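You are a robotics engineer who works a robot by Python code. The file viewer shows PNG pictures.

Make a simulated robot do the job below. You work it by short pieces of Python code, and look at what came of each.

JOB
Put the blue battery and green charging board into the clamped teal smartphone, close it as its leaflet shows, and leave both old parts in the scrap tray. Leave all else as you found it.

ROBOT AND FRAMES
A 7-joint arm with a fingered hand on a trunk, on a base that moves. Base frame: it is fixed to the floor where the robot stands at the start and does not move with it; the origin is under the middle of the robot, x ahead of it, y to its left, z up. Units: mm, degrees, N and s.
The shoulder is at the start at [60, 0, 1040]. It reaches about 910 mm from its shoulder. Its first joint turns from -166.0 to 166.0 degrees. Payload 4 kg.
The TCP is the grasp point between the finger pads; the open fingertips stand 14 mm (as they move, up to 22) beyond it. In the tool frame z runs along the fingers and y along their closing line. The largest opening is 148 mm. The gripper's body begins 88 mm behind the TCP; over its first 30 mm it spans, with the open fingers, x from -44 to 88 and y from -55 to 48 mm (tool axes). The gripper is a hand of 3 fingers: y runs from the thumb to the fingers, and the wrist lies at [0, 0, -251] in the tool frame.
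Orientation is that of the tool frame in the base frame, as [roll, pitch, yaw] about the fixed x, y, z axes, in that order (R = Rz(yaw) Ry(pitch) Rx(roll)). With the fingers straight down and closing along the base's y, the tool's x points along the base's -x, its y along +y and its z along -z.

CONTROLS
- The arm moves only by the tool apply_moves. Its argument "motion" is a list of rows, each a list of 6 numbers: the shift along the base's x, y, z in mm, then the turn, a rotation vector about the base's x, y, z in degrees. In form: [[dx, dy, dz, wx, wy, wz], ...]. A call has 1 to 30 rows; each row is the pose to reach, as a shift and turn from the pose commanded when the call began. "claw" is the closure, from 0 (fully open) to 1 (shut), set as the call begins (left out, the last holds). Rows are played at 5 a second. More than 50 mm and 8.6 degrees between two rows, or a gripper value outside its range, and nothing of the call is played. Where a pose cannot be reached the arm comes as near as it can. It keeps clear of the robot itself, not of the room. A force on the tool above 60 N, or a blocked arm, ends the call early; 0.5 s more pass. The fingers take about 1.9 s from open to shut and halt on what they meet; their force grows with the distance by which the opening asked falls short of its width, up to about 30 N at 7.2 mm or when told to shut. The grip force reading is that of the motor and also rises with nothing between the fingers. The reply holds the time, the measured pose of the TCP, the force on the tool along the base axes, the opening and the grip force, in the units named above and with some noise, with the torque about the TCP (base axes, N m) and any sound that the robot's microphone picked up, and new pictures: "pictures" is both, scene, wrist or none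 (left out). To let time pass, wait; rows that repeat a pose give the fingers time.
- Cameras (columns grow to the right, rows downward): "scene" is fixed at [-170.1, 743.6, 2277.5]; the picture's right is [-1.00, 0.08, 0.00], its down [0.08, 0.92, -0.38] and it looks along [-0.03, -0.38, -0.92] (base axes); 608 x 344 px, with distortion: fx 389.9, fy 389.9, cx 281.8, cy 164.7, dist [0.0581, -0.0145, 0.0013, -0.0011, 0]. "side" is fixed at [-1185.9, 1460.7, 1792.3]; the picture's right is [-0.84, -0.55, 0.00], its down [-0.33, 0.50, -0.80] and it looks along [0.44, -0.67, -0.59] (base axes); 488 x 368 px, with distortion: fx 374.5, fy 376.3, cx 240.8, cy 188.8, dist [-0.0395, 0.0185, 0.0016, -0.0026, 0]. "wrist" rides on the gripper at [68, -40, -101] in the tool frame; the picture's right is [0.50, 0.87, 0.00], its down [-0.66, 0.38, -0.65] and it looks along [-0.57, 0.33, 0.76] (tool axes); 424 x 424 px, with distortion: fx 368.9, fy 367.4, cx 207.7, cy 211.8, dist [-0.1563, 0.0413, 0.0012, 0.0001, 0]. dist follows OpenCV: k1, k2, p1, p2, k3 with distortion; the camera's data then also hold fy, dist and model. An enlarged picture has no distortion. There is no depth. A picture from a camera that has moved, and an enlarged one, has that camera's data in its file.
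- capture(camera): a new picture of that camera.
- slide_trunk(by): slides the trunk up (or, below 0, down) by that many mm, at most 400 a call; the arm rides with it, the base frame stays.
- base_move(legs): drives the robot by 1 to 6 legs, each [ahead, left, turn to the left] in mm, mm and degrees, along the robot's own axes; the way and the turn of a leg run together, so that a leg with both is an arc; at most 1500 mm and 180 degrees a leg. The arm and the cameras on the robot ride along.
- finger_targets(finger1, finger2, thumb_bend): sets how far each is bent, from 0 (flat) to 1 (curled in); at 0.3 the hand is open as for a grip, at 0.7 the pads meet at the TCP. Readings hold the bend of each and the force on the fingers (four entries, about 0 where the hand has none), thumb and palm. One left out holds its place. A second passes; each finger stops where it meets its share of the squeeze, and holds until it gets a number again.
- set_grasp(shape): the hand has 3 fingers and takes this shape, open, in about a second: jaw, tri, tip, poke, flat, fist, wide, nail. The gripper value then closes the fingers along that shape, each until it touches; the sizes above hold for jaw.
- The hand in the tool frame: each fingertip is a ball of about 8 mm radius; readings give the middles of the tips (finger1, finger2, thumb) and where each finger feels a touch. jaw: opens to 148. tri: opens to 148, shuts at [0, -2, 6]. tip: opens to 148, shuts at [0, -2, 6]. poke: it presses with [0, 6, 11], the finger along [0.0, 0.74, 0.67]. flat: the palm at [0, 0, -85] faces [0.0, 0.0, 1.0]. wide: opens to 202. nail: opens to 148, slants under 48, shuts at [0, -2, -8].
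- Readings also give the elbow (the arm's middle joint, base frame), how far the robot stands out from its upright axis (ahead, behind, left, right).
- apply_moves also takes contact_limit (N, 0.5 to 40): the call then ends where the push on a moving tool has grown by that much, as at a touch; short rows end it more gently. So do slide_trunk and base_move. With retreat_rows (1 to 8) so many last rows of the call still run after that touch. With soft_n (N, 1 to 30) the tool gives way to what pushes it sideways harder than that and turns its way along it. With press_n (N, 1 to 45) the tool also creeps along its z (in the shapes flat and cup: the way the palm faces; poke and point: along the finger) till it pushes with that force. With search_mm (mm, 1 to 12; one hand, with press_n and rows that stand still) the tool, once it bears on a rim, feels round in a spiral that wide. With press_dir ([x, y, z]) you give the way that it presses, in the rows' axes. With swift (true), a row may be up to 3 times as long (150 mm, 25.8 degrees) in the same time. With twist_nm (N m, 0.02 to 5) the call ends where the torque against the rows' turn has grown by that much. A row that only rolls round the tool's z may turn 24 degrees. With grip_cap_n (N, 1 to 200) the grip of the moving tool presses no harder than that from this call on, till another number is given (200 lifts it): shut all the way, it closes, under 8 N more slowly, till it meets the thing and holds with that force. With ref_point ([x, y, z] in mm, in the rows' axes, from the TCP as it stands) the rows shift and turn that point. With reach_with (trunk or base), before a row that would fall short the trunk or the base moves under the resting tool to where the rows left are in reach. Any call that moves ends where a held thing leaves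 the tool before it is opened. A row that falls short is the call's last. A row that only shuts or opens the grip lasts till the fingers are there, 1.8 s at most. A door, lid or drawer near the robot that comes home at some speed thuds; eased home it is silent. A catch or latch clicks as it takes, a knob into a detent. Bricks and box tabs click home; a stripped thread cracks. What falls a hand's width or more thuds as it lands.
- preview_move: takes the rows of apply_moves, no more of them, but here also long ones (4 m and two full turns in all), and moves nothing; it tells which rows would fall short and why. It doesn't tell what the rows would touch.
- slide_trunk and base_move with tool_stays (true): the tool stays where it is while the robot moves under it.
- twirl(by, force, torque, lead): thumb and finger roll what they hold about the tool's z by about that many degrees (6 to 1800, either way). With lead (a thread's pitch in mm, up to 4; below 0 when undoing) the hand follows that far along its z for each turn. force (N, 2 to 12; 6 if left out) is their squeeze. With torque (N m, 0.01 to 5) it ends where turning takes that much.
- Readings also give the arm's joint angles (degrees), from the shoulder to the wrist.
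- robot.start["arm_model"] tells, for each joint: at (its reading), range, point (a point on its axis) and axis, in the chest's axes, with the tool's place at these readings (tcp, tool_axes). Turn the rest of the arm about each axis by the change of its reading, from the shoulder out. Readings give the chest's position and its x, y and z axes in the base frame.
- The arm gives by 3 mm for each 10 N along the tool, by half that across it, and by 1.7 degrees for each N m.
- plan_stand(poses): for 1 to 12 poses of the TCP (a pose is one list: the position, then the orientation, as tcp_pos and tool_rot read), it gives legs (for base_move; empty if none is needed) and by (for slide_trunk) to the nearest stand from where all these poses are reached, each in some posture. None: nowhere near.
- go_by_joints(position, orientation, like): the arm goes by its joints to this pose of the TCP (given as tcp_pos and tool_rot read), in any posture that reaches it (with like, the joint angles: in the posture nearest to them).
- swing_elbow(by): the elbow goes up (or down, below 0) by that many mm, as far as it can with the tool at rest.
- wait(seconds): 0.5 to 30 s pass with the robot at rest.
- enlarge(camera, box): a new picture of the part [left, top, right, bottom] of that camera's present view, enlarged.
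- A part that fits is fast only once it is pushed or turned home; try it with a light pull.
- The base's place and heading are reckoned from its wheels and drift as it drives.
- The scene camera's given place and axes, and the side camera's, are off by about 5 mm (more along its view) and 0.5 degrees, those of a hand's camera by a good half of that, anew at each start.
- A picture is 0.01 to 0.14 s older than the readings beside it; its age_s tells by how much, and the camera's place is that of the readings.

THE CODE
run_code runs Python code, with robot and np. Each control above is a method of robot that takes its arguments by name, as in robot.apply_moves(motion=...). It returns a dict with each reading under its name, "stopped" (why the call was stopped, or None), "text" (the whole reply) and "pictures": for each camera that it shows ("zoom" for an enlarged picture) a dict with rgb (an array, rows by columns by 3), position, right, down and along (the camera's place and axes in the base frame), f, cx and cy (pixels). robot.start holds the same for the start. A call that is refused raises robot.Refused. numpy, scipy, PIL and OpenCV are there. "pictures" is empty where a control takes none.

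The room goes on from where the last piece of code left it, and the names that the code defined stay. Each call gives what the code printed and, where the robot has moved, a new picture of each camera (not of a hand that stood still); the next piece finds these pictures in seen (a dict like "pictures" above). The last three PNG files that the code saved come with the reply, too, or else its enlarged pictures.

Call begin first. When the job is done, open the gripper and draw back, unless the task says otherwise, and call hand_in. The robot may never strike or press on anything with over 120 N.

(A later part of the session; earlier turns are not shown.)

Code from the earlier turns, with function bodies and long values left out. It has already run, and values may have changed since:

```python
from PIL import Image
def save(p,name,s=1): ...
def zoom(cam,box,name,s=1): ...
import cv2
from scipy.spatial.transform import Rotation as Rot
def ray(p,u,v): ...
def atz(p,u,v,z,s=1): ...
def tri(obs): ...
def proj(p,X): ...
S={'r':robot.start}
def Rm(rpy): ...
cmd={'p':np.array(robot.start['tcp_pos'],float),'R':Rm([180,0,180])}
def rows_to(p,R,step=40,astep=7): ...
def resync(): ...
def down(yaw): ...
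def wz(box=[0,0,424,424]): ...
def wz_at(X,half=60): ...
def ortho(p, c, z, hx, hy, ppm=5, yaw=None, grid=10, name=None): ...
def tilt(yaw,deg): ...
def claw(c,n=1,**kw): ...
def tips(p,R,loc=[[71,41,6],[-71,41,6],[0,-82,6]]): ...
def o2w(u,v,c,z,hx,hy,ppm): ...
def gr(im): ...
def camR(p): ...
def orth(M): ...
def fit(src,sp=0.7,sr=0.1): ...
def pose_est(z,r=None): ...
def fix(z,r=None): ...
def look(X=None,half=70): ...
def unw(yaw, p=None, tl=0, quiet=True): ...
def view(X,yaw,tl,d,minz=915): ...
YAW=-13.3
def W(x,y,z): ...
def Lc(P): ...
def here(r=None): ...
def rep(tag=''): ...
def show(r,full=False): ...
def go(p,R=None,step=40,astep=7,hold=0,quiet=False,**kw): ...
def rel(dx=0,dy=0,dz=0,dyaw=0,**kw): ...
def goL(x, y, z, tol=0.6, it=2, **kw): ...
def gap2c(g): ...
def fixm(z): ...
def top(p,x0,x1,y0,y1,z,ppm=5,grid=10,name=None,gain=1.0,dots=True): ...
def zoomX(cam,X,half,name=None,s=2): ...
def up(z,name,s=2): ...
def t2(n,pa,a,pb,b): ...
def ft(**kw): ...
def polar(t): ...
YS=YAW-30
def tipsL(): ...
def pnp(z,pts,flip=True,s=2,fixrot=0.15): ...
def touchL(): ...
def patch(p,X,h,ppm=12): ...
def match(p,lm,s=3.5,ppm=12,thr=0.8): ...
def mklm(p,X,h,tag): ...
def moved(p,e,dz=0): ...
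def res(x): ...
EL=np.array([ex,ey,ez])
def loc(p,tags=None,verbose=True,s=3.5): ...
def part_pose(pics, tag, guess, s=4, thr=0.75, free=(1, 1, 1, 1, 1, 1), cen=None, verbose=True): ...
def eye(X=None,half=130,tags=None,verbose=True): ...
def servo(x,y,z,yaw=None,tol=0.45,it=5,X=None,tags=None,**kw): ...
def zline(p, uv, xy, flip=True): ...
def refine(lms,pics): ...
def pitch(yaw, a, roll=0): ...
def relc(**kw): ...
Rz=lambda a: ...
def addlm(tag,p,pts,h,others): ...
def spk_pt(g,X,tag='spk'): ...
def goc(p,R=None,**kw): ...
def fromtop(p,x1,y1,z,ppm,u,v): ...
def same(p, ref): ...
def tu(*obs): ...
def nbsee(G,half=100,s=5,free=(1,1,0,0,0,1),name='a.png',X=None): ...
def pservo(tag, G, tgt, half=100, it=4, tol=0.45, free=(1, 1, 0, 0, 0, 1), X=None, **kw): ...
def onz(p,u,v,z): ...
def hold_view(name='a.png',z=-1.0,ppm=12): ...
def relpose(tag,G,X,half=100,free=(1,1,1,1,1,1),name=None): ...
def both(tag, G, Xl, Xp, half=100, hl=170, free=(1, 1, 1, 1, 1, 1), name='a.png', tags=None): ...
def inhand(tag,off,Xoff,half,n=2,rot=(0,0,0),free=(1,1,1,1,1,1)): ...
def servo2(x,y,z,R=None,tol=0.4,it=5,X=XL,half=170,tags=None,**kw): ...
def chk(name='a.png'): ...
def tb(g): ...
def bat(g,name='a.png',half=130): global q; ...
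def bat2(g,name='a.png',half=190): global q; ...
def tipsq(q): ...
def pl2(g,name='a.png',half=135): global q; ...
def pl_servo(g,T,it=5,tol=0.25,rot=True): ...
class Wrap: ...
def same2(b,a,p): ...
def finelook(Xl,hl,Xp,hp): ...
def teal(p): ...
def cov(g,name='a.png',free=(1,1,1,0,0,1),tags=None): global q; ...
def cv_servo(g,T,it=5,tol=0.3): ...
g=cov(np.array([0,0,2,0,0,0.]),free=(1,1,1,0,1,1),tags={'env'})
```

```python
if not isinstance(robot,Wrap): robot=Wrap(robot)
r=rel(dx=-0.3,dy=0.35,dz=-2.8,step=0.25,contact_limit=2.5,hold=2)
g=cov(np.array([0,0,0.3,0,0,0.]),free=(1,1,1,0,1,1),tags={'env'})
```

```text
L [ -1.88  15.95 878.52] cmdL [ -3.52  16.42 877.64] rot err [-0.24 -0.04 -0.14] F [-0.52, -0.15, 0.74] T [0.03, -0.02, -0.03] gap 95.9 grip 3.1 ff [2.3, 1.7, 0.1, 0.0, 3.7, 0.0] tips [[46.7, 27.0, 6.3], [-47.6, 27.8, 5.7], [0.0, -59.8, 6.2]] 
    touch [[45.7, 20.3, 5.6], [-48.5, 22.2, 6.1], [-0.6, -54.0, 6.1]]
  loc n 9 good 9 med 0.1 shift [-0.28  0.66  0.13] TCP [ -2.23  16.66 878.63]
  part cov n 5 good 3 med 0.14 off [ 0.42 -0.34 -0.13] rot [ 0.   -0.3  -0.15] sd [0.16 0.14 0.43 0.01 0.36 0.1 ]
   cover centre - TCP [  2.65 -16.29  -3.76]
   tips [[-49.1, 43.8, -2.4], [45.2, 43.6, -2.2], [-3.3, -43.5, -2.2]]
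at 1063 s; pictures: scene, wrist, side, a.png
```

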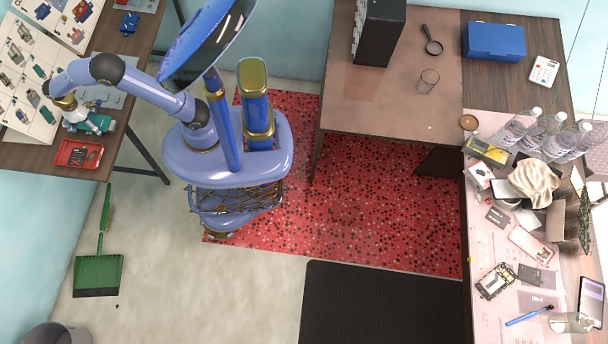

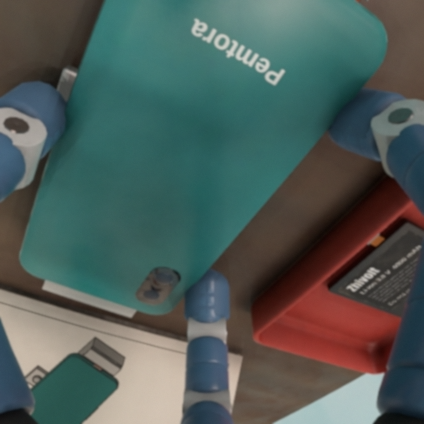

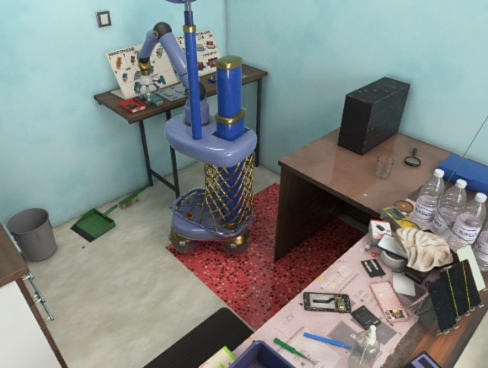

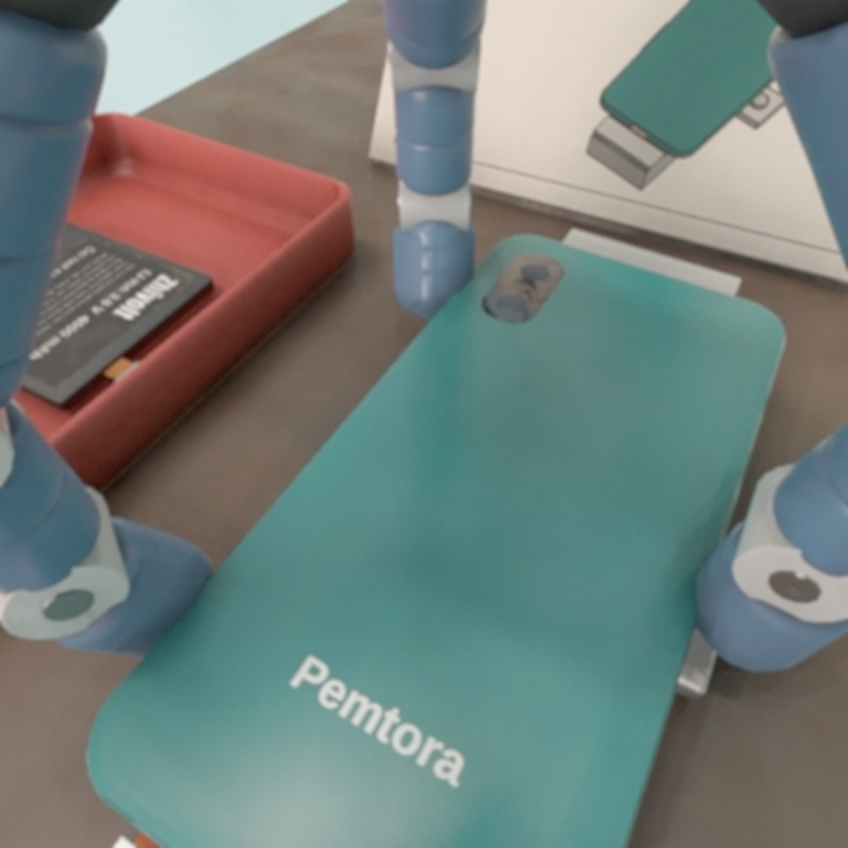

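```python
if not isinstance(robot,Wrap): robot=Wrap(robot)
r=claw(gap2c(118),n=5); rep()
r=rel(dz=30,step=3,hold=2,quiet=True)
g=cov(np.zeros(6),free=(1,1,1,0,1,1),tags={'env'})
r=claw(0,n=1)
r=go(W(-30,-60,1010),tilt(YS,-22),step=15,hold=3,quiet=True); S['yaw']=YS
Lf=look(); up(Lf,'b.png')
zoomX('scene',W(230,-120,1000),70,'c.png',2);
```

```text
L [ -1.88  15.95 878.42] cmdL [ -3.52  16.42 877.64] rot err [-0.24 -0.04 -0.15] F [-0.16, -0.02, 0.21] T [-0.01, -0.03, 0.01] gap 117.3 grip 0.0 ff [0.0, 0.0, 0.1, 0.0, 0.0, 0.1] tips [[57.5, 32.8, 5.9], [-58.2, 32.8, 5.8], [-0.1, -67.6, 5.9]] 
  loc n 10 good 10 med 0.08 shift [ 0.61 -0.11 -0.15] TCP [ -1.76  17.63 907.37]
  part cov n 4 good 3 med 0.19 off [ 0.5  -0.51 -0.53] rot [ 0.   -0.96 -0.14] sd [0.34 0.29 1.31 0.01 0.92 0.17]
   cover centre - TCP [  2.26 -17.44 -32.9 ]
   tips [[-59.0, 50.8, 27.8], [56.7, 49.6, 26.1], [-2.5, -50.2, 27.3]]
at 1071 s; pictures: scene, wrist, side, a.png, b.png, c.png
```

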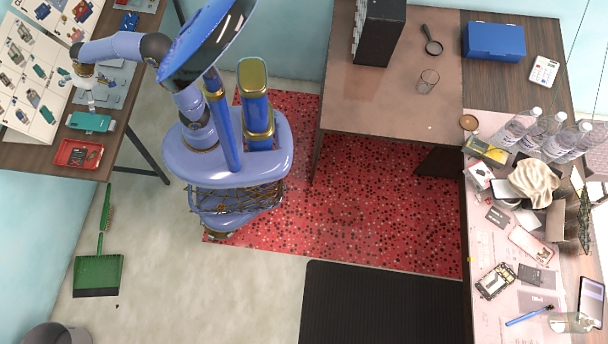

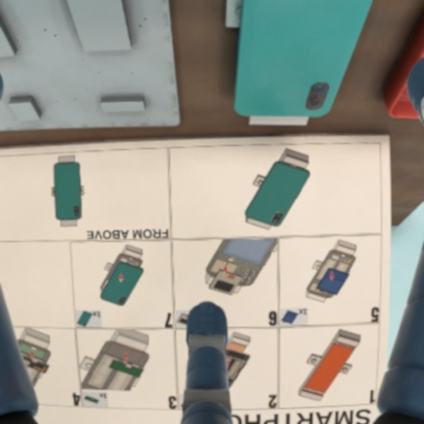

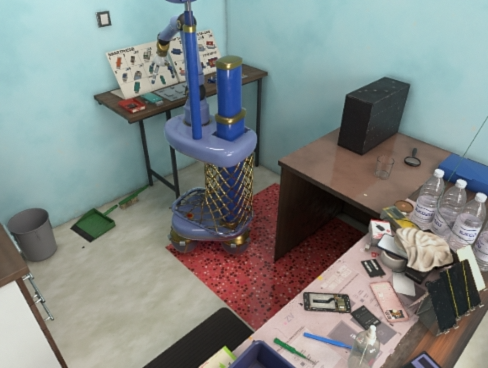

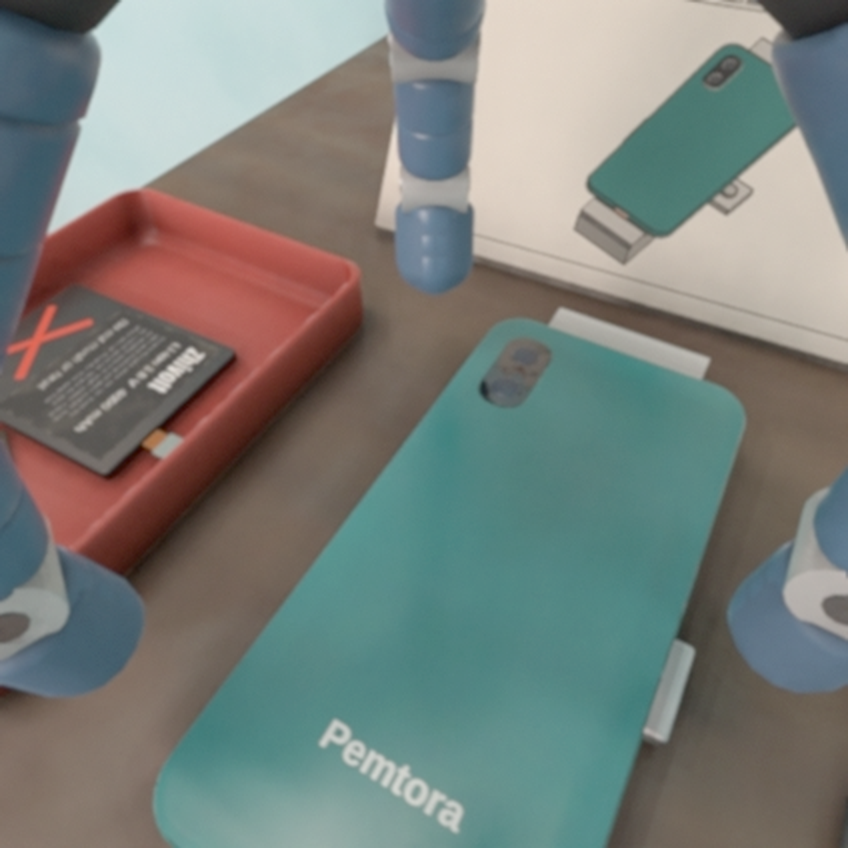

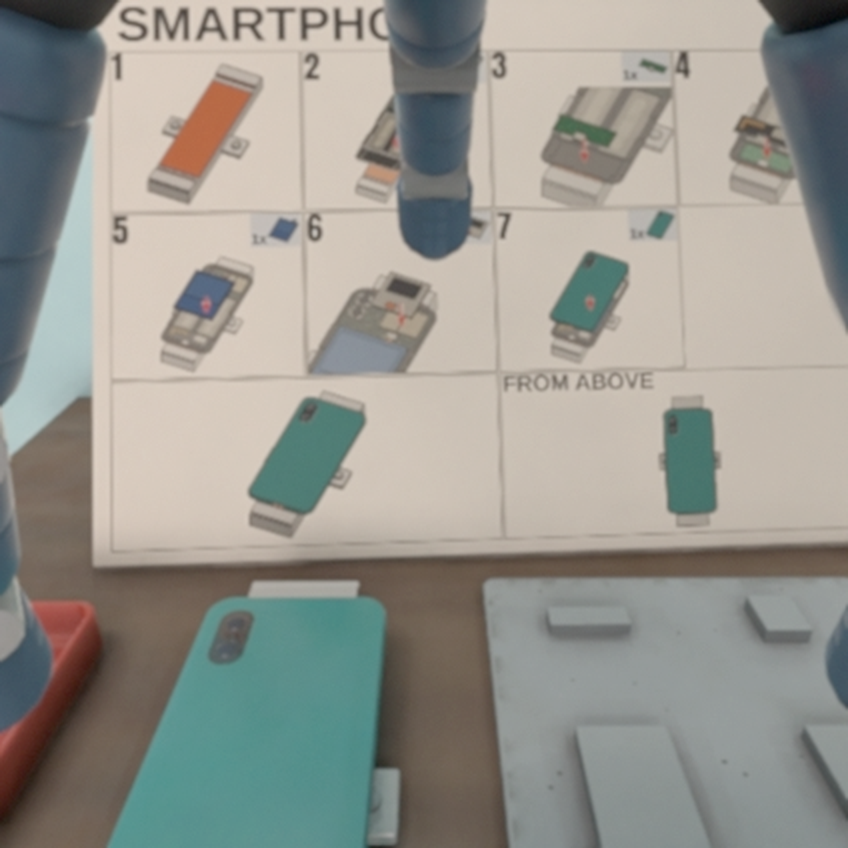

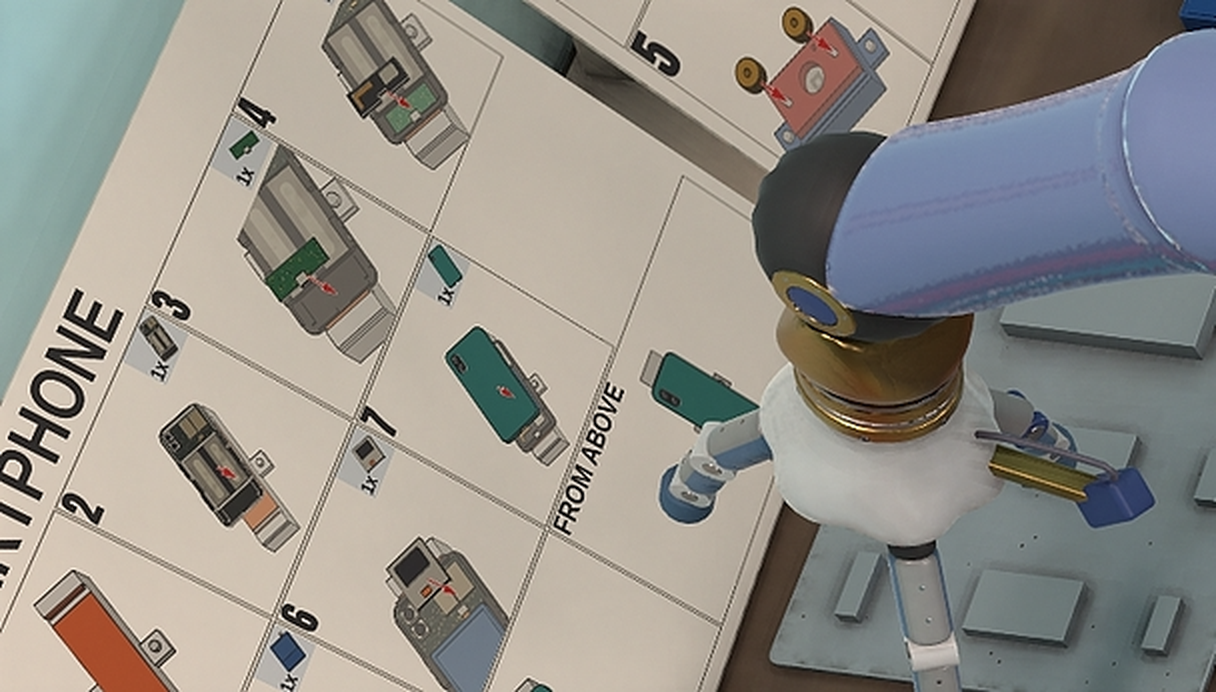

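```python
if not isinstance(robot,Wrap): robot=Wrap(robot)
r=claw(gap2c(22),n=1)
r=go(W(0,0.7,930),down(YS),step=12,astep=4,hold=0,quiet=True)
r=go(W(0,0.7,898),step=5,hold=2,quiet=True)
r=rel(dz=-10,step=0.5,contact_limit=2.5,hold=1); print(touchL())
snapped='heard' in r
for i in range(14):
    if snapped: break
    r=rel(dz=-0.8,step=0.4,hold=3)
    snapped='heard' in r
    if r.get('mean force',r['contact_force'])[2]>20: break
```

```text
L [  0.79   2.34 890.32] cmdL [ -0.     0.7  890.26] rot err [-0.36 -0.1  -0.18] F [0.4, -0.1, 1.2] T [-0.04, 0.0, 0.02] gap 22.8 grip 0.1 ff [0.1, 0.0, 0.1, 0.0, 0.7, 0.0] tips [[17.0, 9.3, 5.8], [-15.8, 10.8, 6.3], [0.2, -18.5, 6.6]] STOP stopped in row 16: the force on the tool changed by as much as was asked; the commanded pose now lies on the row's line, as far along as the tool got
    touch [None, None, [3.0, -19.6, 15.2]]
    stopped in row 16 the force on the tool changed by as much as was asked; the commanded pose now lies on the row's line, as far along as the tool got
[None, None, [-11.6, -13.2, 875.2]]
 L [  0.23   1.22 891.22] cmdL [ -0.     0.7  889.46] rot err [-0.26 -0.07 -0.24] F [-0.56, 1.11, 3.91] T [0.14, 0.02, -0.03] gap 21.6 grip 0.0 ff [4.3, 0.1, 0.0, 0.0, 0.1, 0.0] tips [[15.7, 10.0, 5.0], [-17.0, 10.1, 6.2], [0.2, -18.5, 6.6]] 
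    touch [[14.7, 9.2, 14.8], None, None]
>>> HEARD snap in apply_moves 1084.1
 L [ -0.     1.21 892.36] cmdL [ -0.     0.7  888.66] rot err [-0.02 -0.07 -0.15] F [-0.37, 1.7, 6.08] T [0.12, 0.04, 0.01] gap 21.7 grip 0.0 ff [6.2, 0.0, 0.0, 0.0, 0.2, 0.0] tips [[17.7, 10.2, 6.8], [-17.0, 10.1, 6.2], [0.2, -18.5, 6.6]] 
    touch [[16.3, 8.8, 14.9], None, None]
    heard snap
at 1084 s; pictures: scene, wrist, side
```

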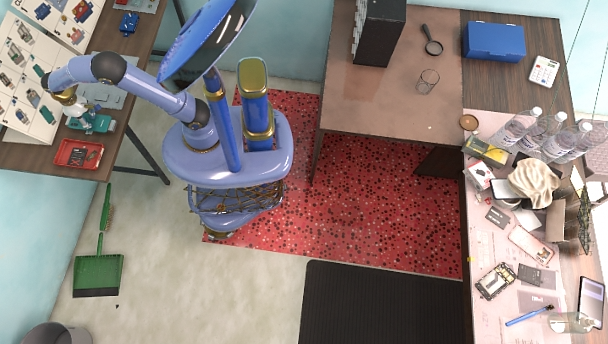

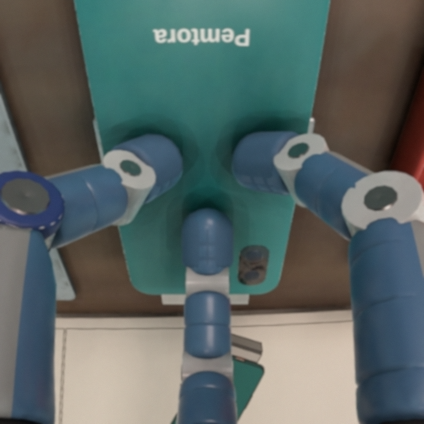

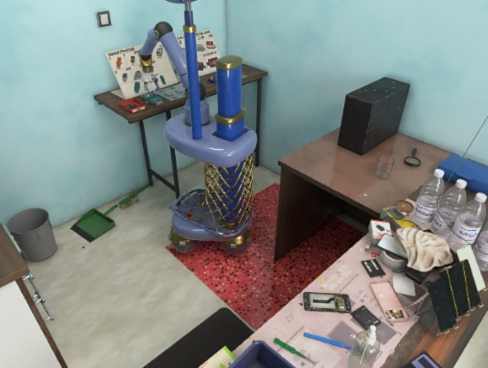

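```python
if not isinstance(robot,Wrap): robot=Wrap(robot)
for x in (-50,46):
    r=rel(dz=10,step=2,hold=0,quiet=True)
    r=go(W(x,-4 if x>0 else 0.7,898),step=10,hold=2,quiet=True)
    r=rel(dz=-10,step=0.6,contact_limit=2.5,hold=1,quiet=True)
    for i in range(8):
        r=rel(dz=-0.8,step=0.4,hold=3,quiet=True)
        if r.get('mean force',r['contact_force'])[2]>9: break
    rep()
r=rel(dz=25,step=3,hold=0,quiet=True); r=claw(0,n=1)
r=view(W(0,0,872),YS,12,225,minz=905)
F3=look(W(0,0,872),150); F3=loc(F3,{'jaw'},s=2.5); up(F3,'a.png')
part_pose([teal(F3)],'cov',np.zeros(6),thr=0.6,free=(1,1,0,0,0,1))
r=view(W(0,0,872),YAW+60,0,215,minz=905)
F4=look(W(0,0,872),170); F4=loc(F4,{'jaw'},s=2.5); up(F4,'b.png')
part_pose([teal(F3),teal(F4)],'cov',np.zeros(6),thr=0.6)
```

```text
L [-49.22  -0.77 891.61] cmdL [-50.     0.7  890.51] rot err [-0.12 -0.13 -0.1 ] F [0.3, -0.6, 1.1] T [0.0, 0.01, 0.02] gap 23.2 grip 0.0 ff [0.7, 0.0, 0.1, 0.0, 0.4, 0.0] tips [[16.4, 9.2, 6.5], [-17.0, 10.1, 6.2], [0.2, -18.5, 6.6]] STOP stopped in row 16: the force on the tool changed by as much as was asked; the commanded pose now lies on the row's line, as far along as the tool got
    touch [[14.7, 7.9, 14.5], None, [3.7, -20.8, 14.0]]
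    stopped in row 16 the force on the tool changed by as much as was asked; the commanded pose now lies on the row's line, as far along as the tool got
 L [-49.61   1.68 889.39] cmdL [-50.     0.7  884.91] rot err [-0.35  0.13 -0.13] F [-1.74, -2.2, 9.13] T [-0.12, 0.11, -0.01] gap 24.6 grip 3.4 ff [1.1, 0.3, 0.0, 0.0, 7.8, 0.1] tips [[11.2, 6.3, 3.8], [-13.0, 6.5, 4.3], [0.5, -17.5, 4.1]] 
    touch [[9.9, 7.4, 12.9], [-8.0, 11.0, 13.4], [1.2, -18.3, 13.3]]
 L [-49.09   1.28 891.62] cmdL [-49.33   1.04 892.7 ] rot err [ 0.03 -0.05 -0.09] F [0.2, 0.7, 1.1] T [-0.03, 0.0, -0.02] gap 22.1 grip 0.0 ff [0.2, 0.0, 0.1, 0.0, 1.5, 0.1] tips [[15.9, 8.9, 5.9], [-16.4, 8.7, 6.5], [0.3, -18.4, 6.3]] STOP stopped in row 4: the held thing left the tool; the commanded pose is now the measured one
    touch [None, None, [0.3, -20.3, 14.6]]
    stopped in row 4 the held thing left the tool; the commanded pose is now the measured one
 L [ 45.7   -2.39 891.31] cmdL [ 46.    -4.   893.47] rot err [ 0.06 -0.04 -0.08] F [-0.8, -0.7, 0.1] T [0.0, 0.01, -0.03] gap 23.5 grip 0.1 ff [0.4, 0.1, 0.0, 0.0, 0.5, 0.0] tips [[15.9, 8.9, 5.9], [-16.4, 8.7, 6.5], [0.3, -18.9, 4.6]] STOP stopped in row 11: the force on the tool changed by as much as was asked; the commanded pose now lies on the row's line, as far along as the tool got
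    touch [[15.1, 9.1, 15.7], None, [2.3, -21.5, 15.5]]
    stopped in row 11 the force on the tool changed by as much as was asked; the commanded pose now lies on the row's line, as far along as the tool got
 L [ 45.91  -2.73 890.87] cmdL [ 46.    -4.   889.47] rot err [ 0.06 -0.11 -0.14] F [-0.15, -0.11, 10.27] T [0.08, 0.03, -0.03] gap 23.7 grip 0.1 ff [7.0, 1.1, 0.0, 0.0, 2.0, 0.0] tips [[16.4, 8.7, 4.7], [-15.7, 9.0, 5.0], [-0.1, -19.3, 5.0]] 
    touch [[15.1, 10.6, 14.1], [-14.7, 11.4, 15.4], [1.8, -19.7, 14.9]]
  loc n 4 good 4 med 0.08 shift [ 0.54  0.08 -0.1 ] TCP [-51.16   2.11 950.14]
  part cov n 5 good 5 med 0.12 off [ 0.1  -0.03  0.  ] rot [ 0.   -0.   -0.02] sd [0.07 0.06 0.01 0.01 0.01 0.07]
  loc n 4 good 3 med 0.3 shift [ 0.54  0.36 -0.82] TCP [ -0.83 -60.47 930.13]
  part cov n 10 good 8 med 0.43 off [ 0.25  0.01 -0.21] rot [ 0.18 -0.24 -0.02] sd [0.1  0.07 0.21 0.81 0.21 0.08]
at 1121 s; pictures: scene, wrist, side, a.png, b.png
```

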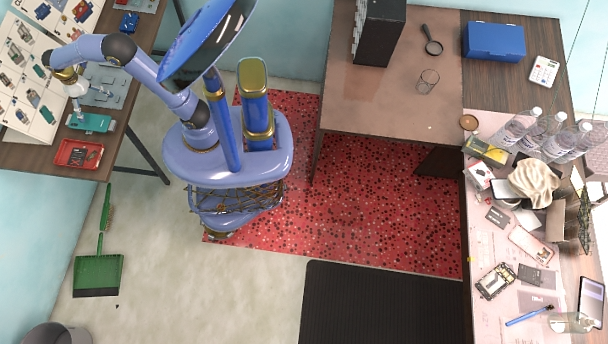

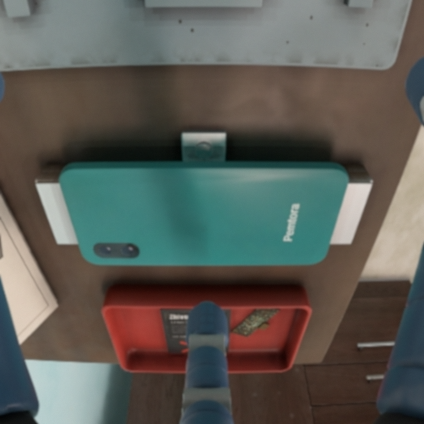

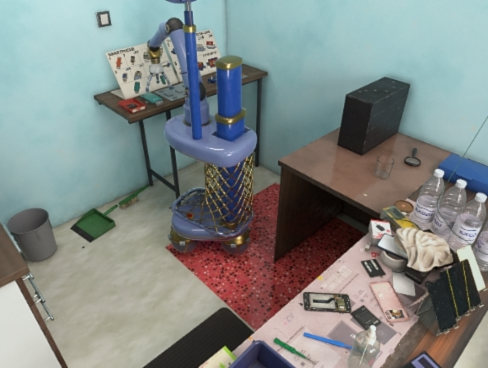

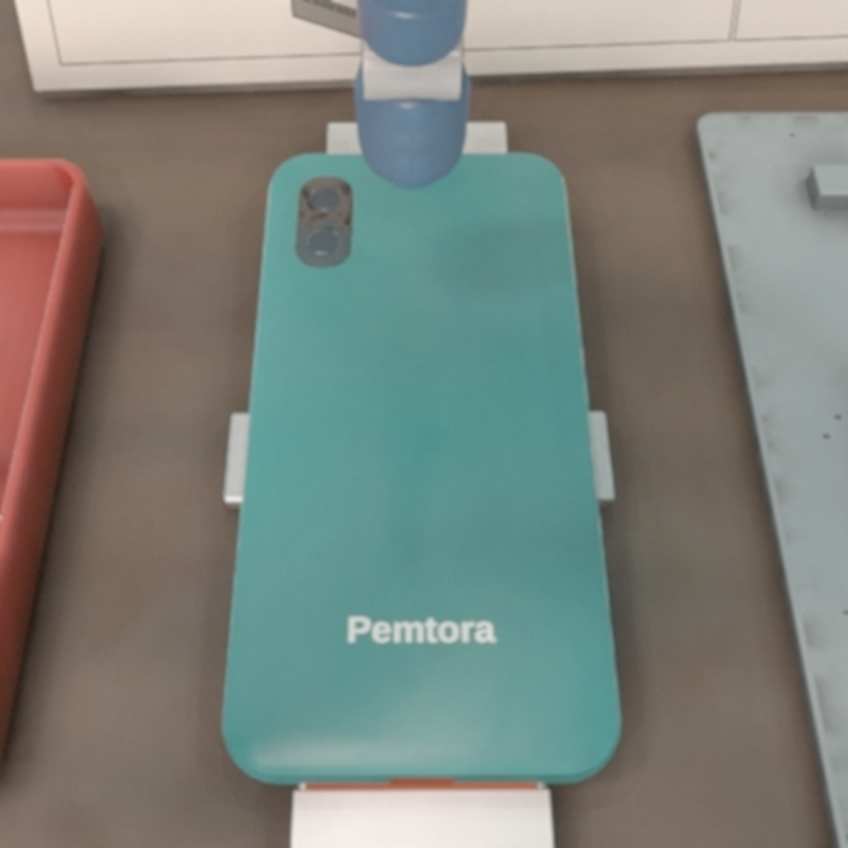

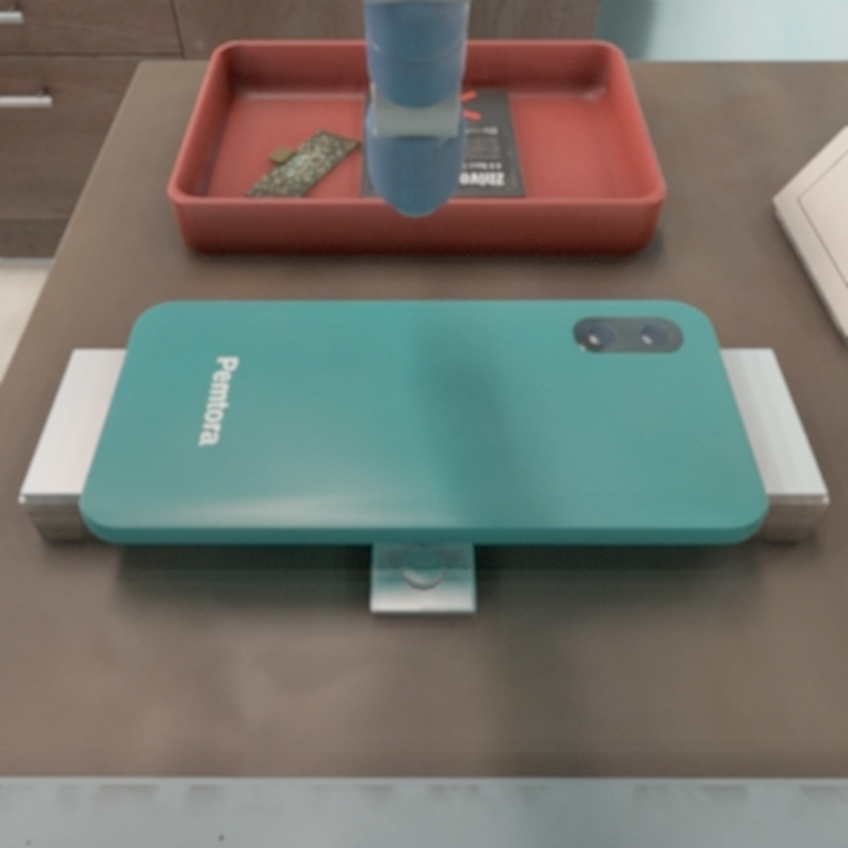

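```python
if not isinstance(robot,Wrap): robot=Wrap(robot)
r=rel(dz=60,step=15,quiet=True)
r=unw(YS,W(-40,60,1010))
Tf=look(W(0,140,855),150); up(Tf,'a.png')
r=unw(YAW,W(-110,-130,1090))
r=robot.set_grasp(shape='jaw'); S['r']=r
r=claw(0,n=2); r=robot.wait(seconds=2); S['r']=r; rep()
s0=robot.start['pictures']['scene']['rgb']; s1=robot.capture(camera='scene')['pictures']['scene']['rgb']
Image.fromarray(np.hstack([cv2.resize(s[0:200,0:200],(700,700),interpolation=cv2.INTER_CUBIC) for s in (s0,s1)])).save('b.png')
zoomX('scene',W(20,-140,860),110,'c.png',2);
```

```text
L [-109.47 -130.95 1087.74] cmdL [-110. -130. 1090.] rot err [0.02 0.1  0.02] F [0.13, 0.12, 0.11] T [-0.01, 0.03, 0.01] gap 148.0 grip 0.1 ff [0.0, 0.0, 0.0, 0.0, 0.0, 0.0] tips [[70.8, 41.8, 5.6], [-71.0, 41.0, 6.0], [-0.4, -82.1, 6.9]]
at 1131 s; pictures: scene, wrist, side, a.png, b.png, c.png
```

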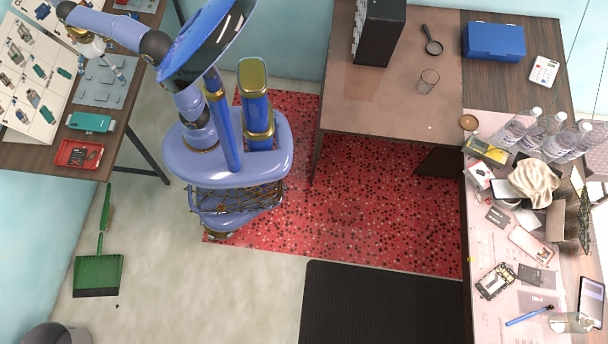

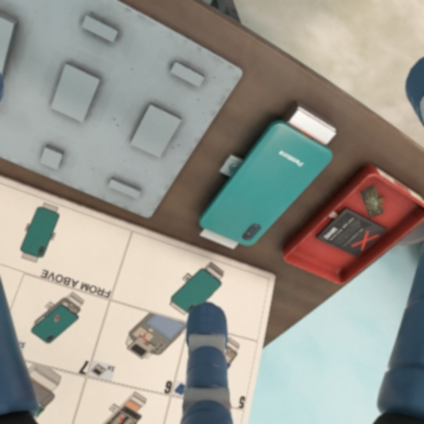

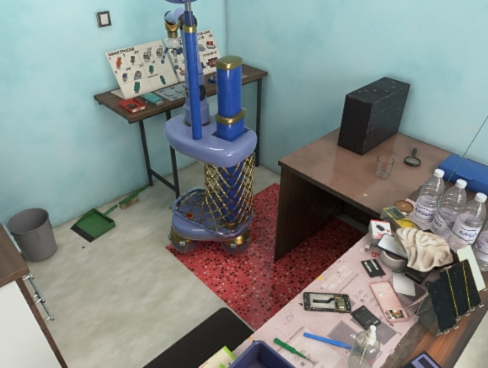

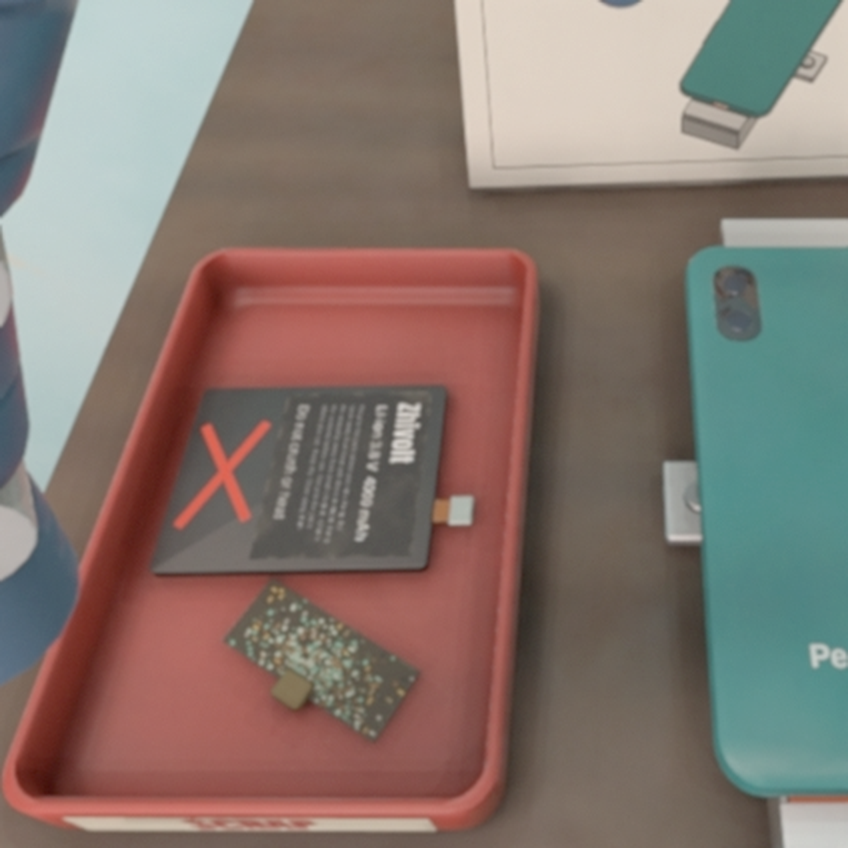

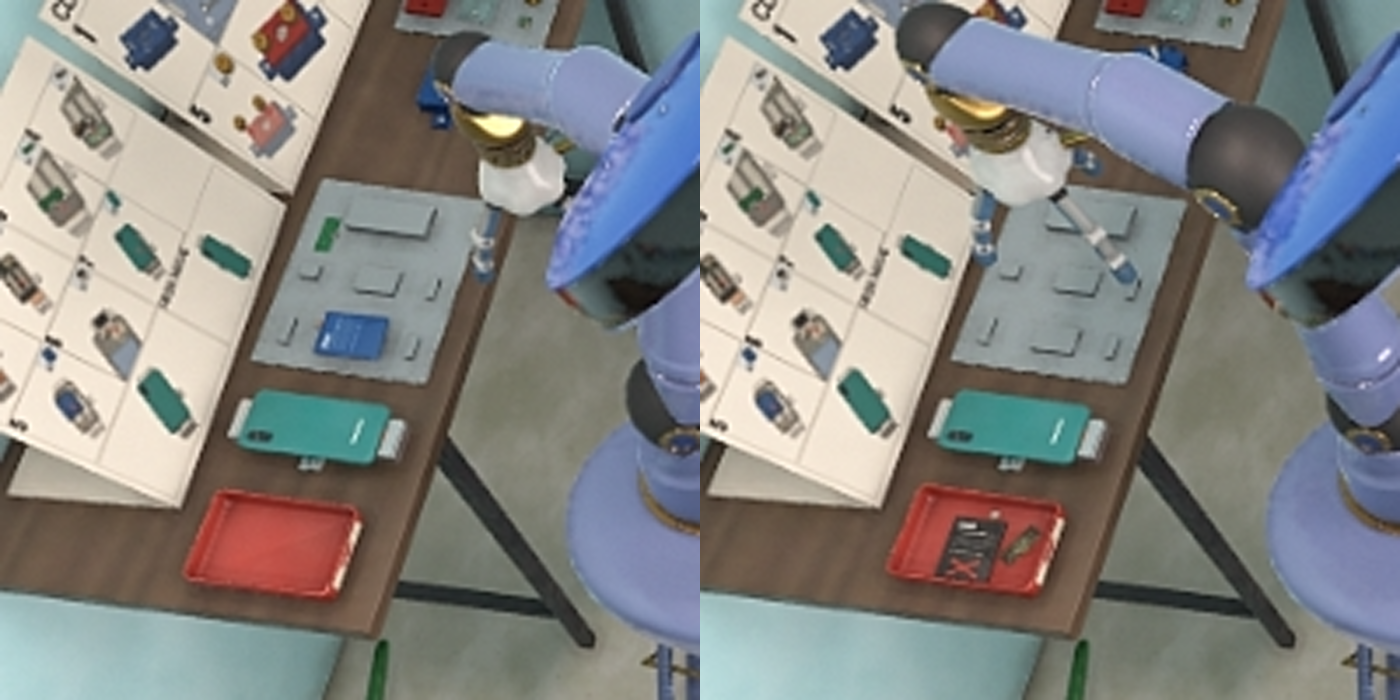

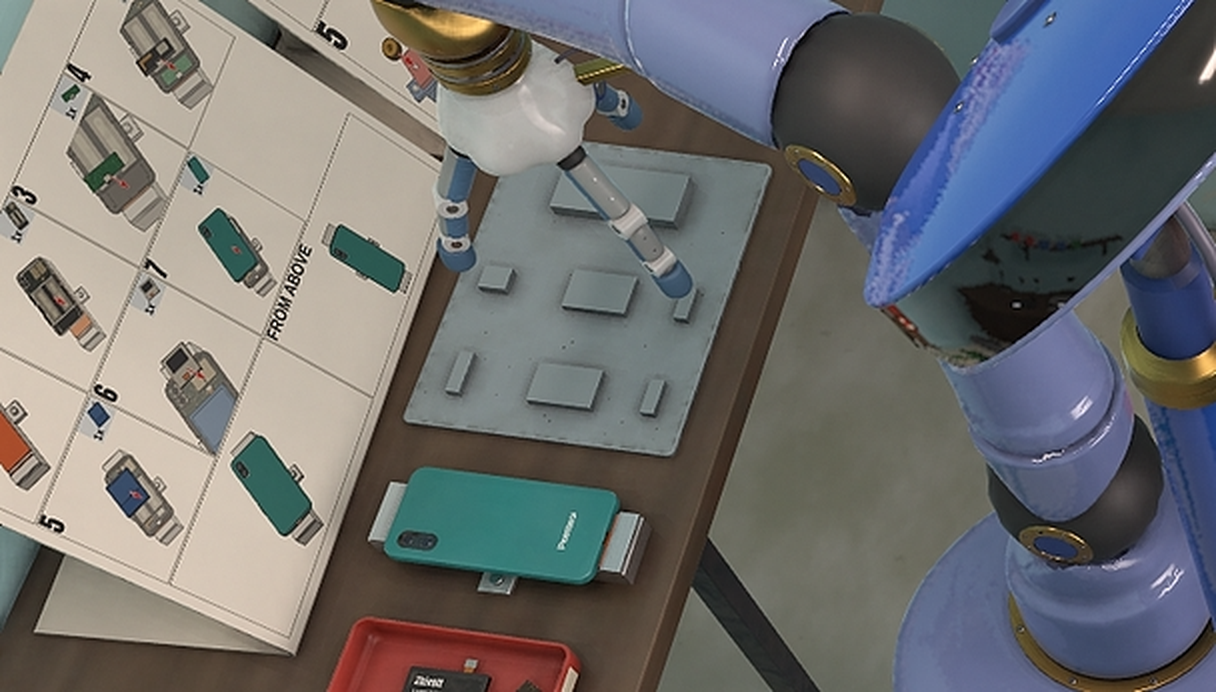

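Request:
hand_in()

```text
Handed in.
```

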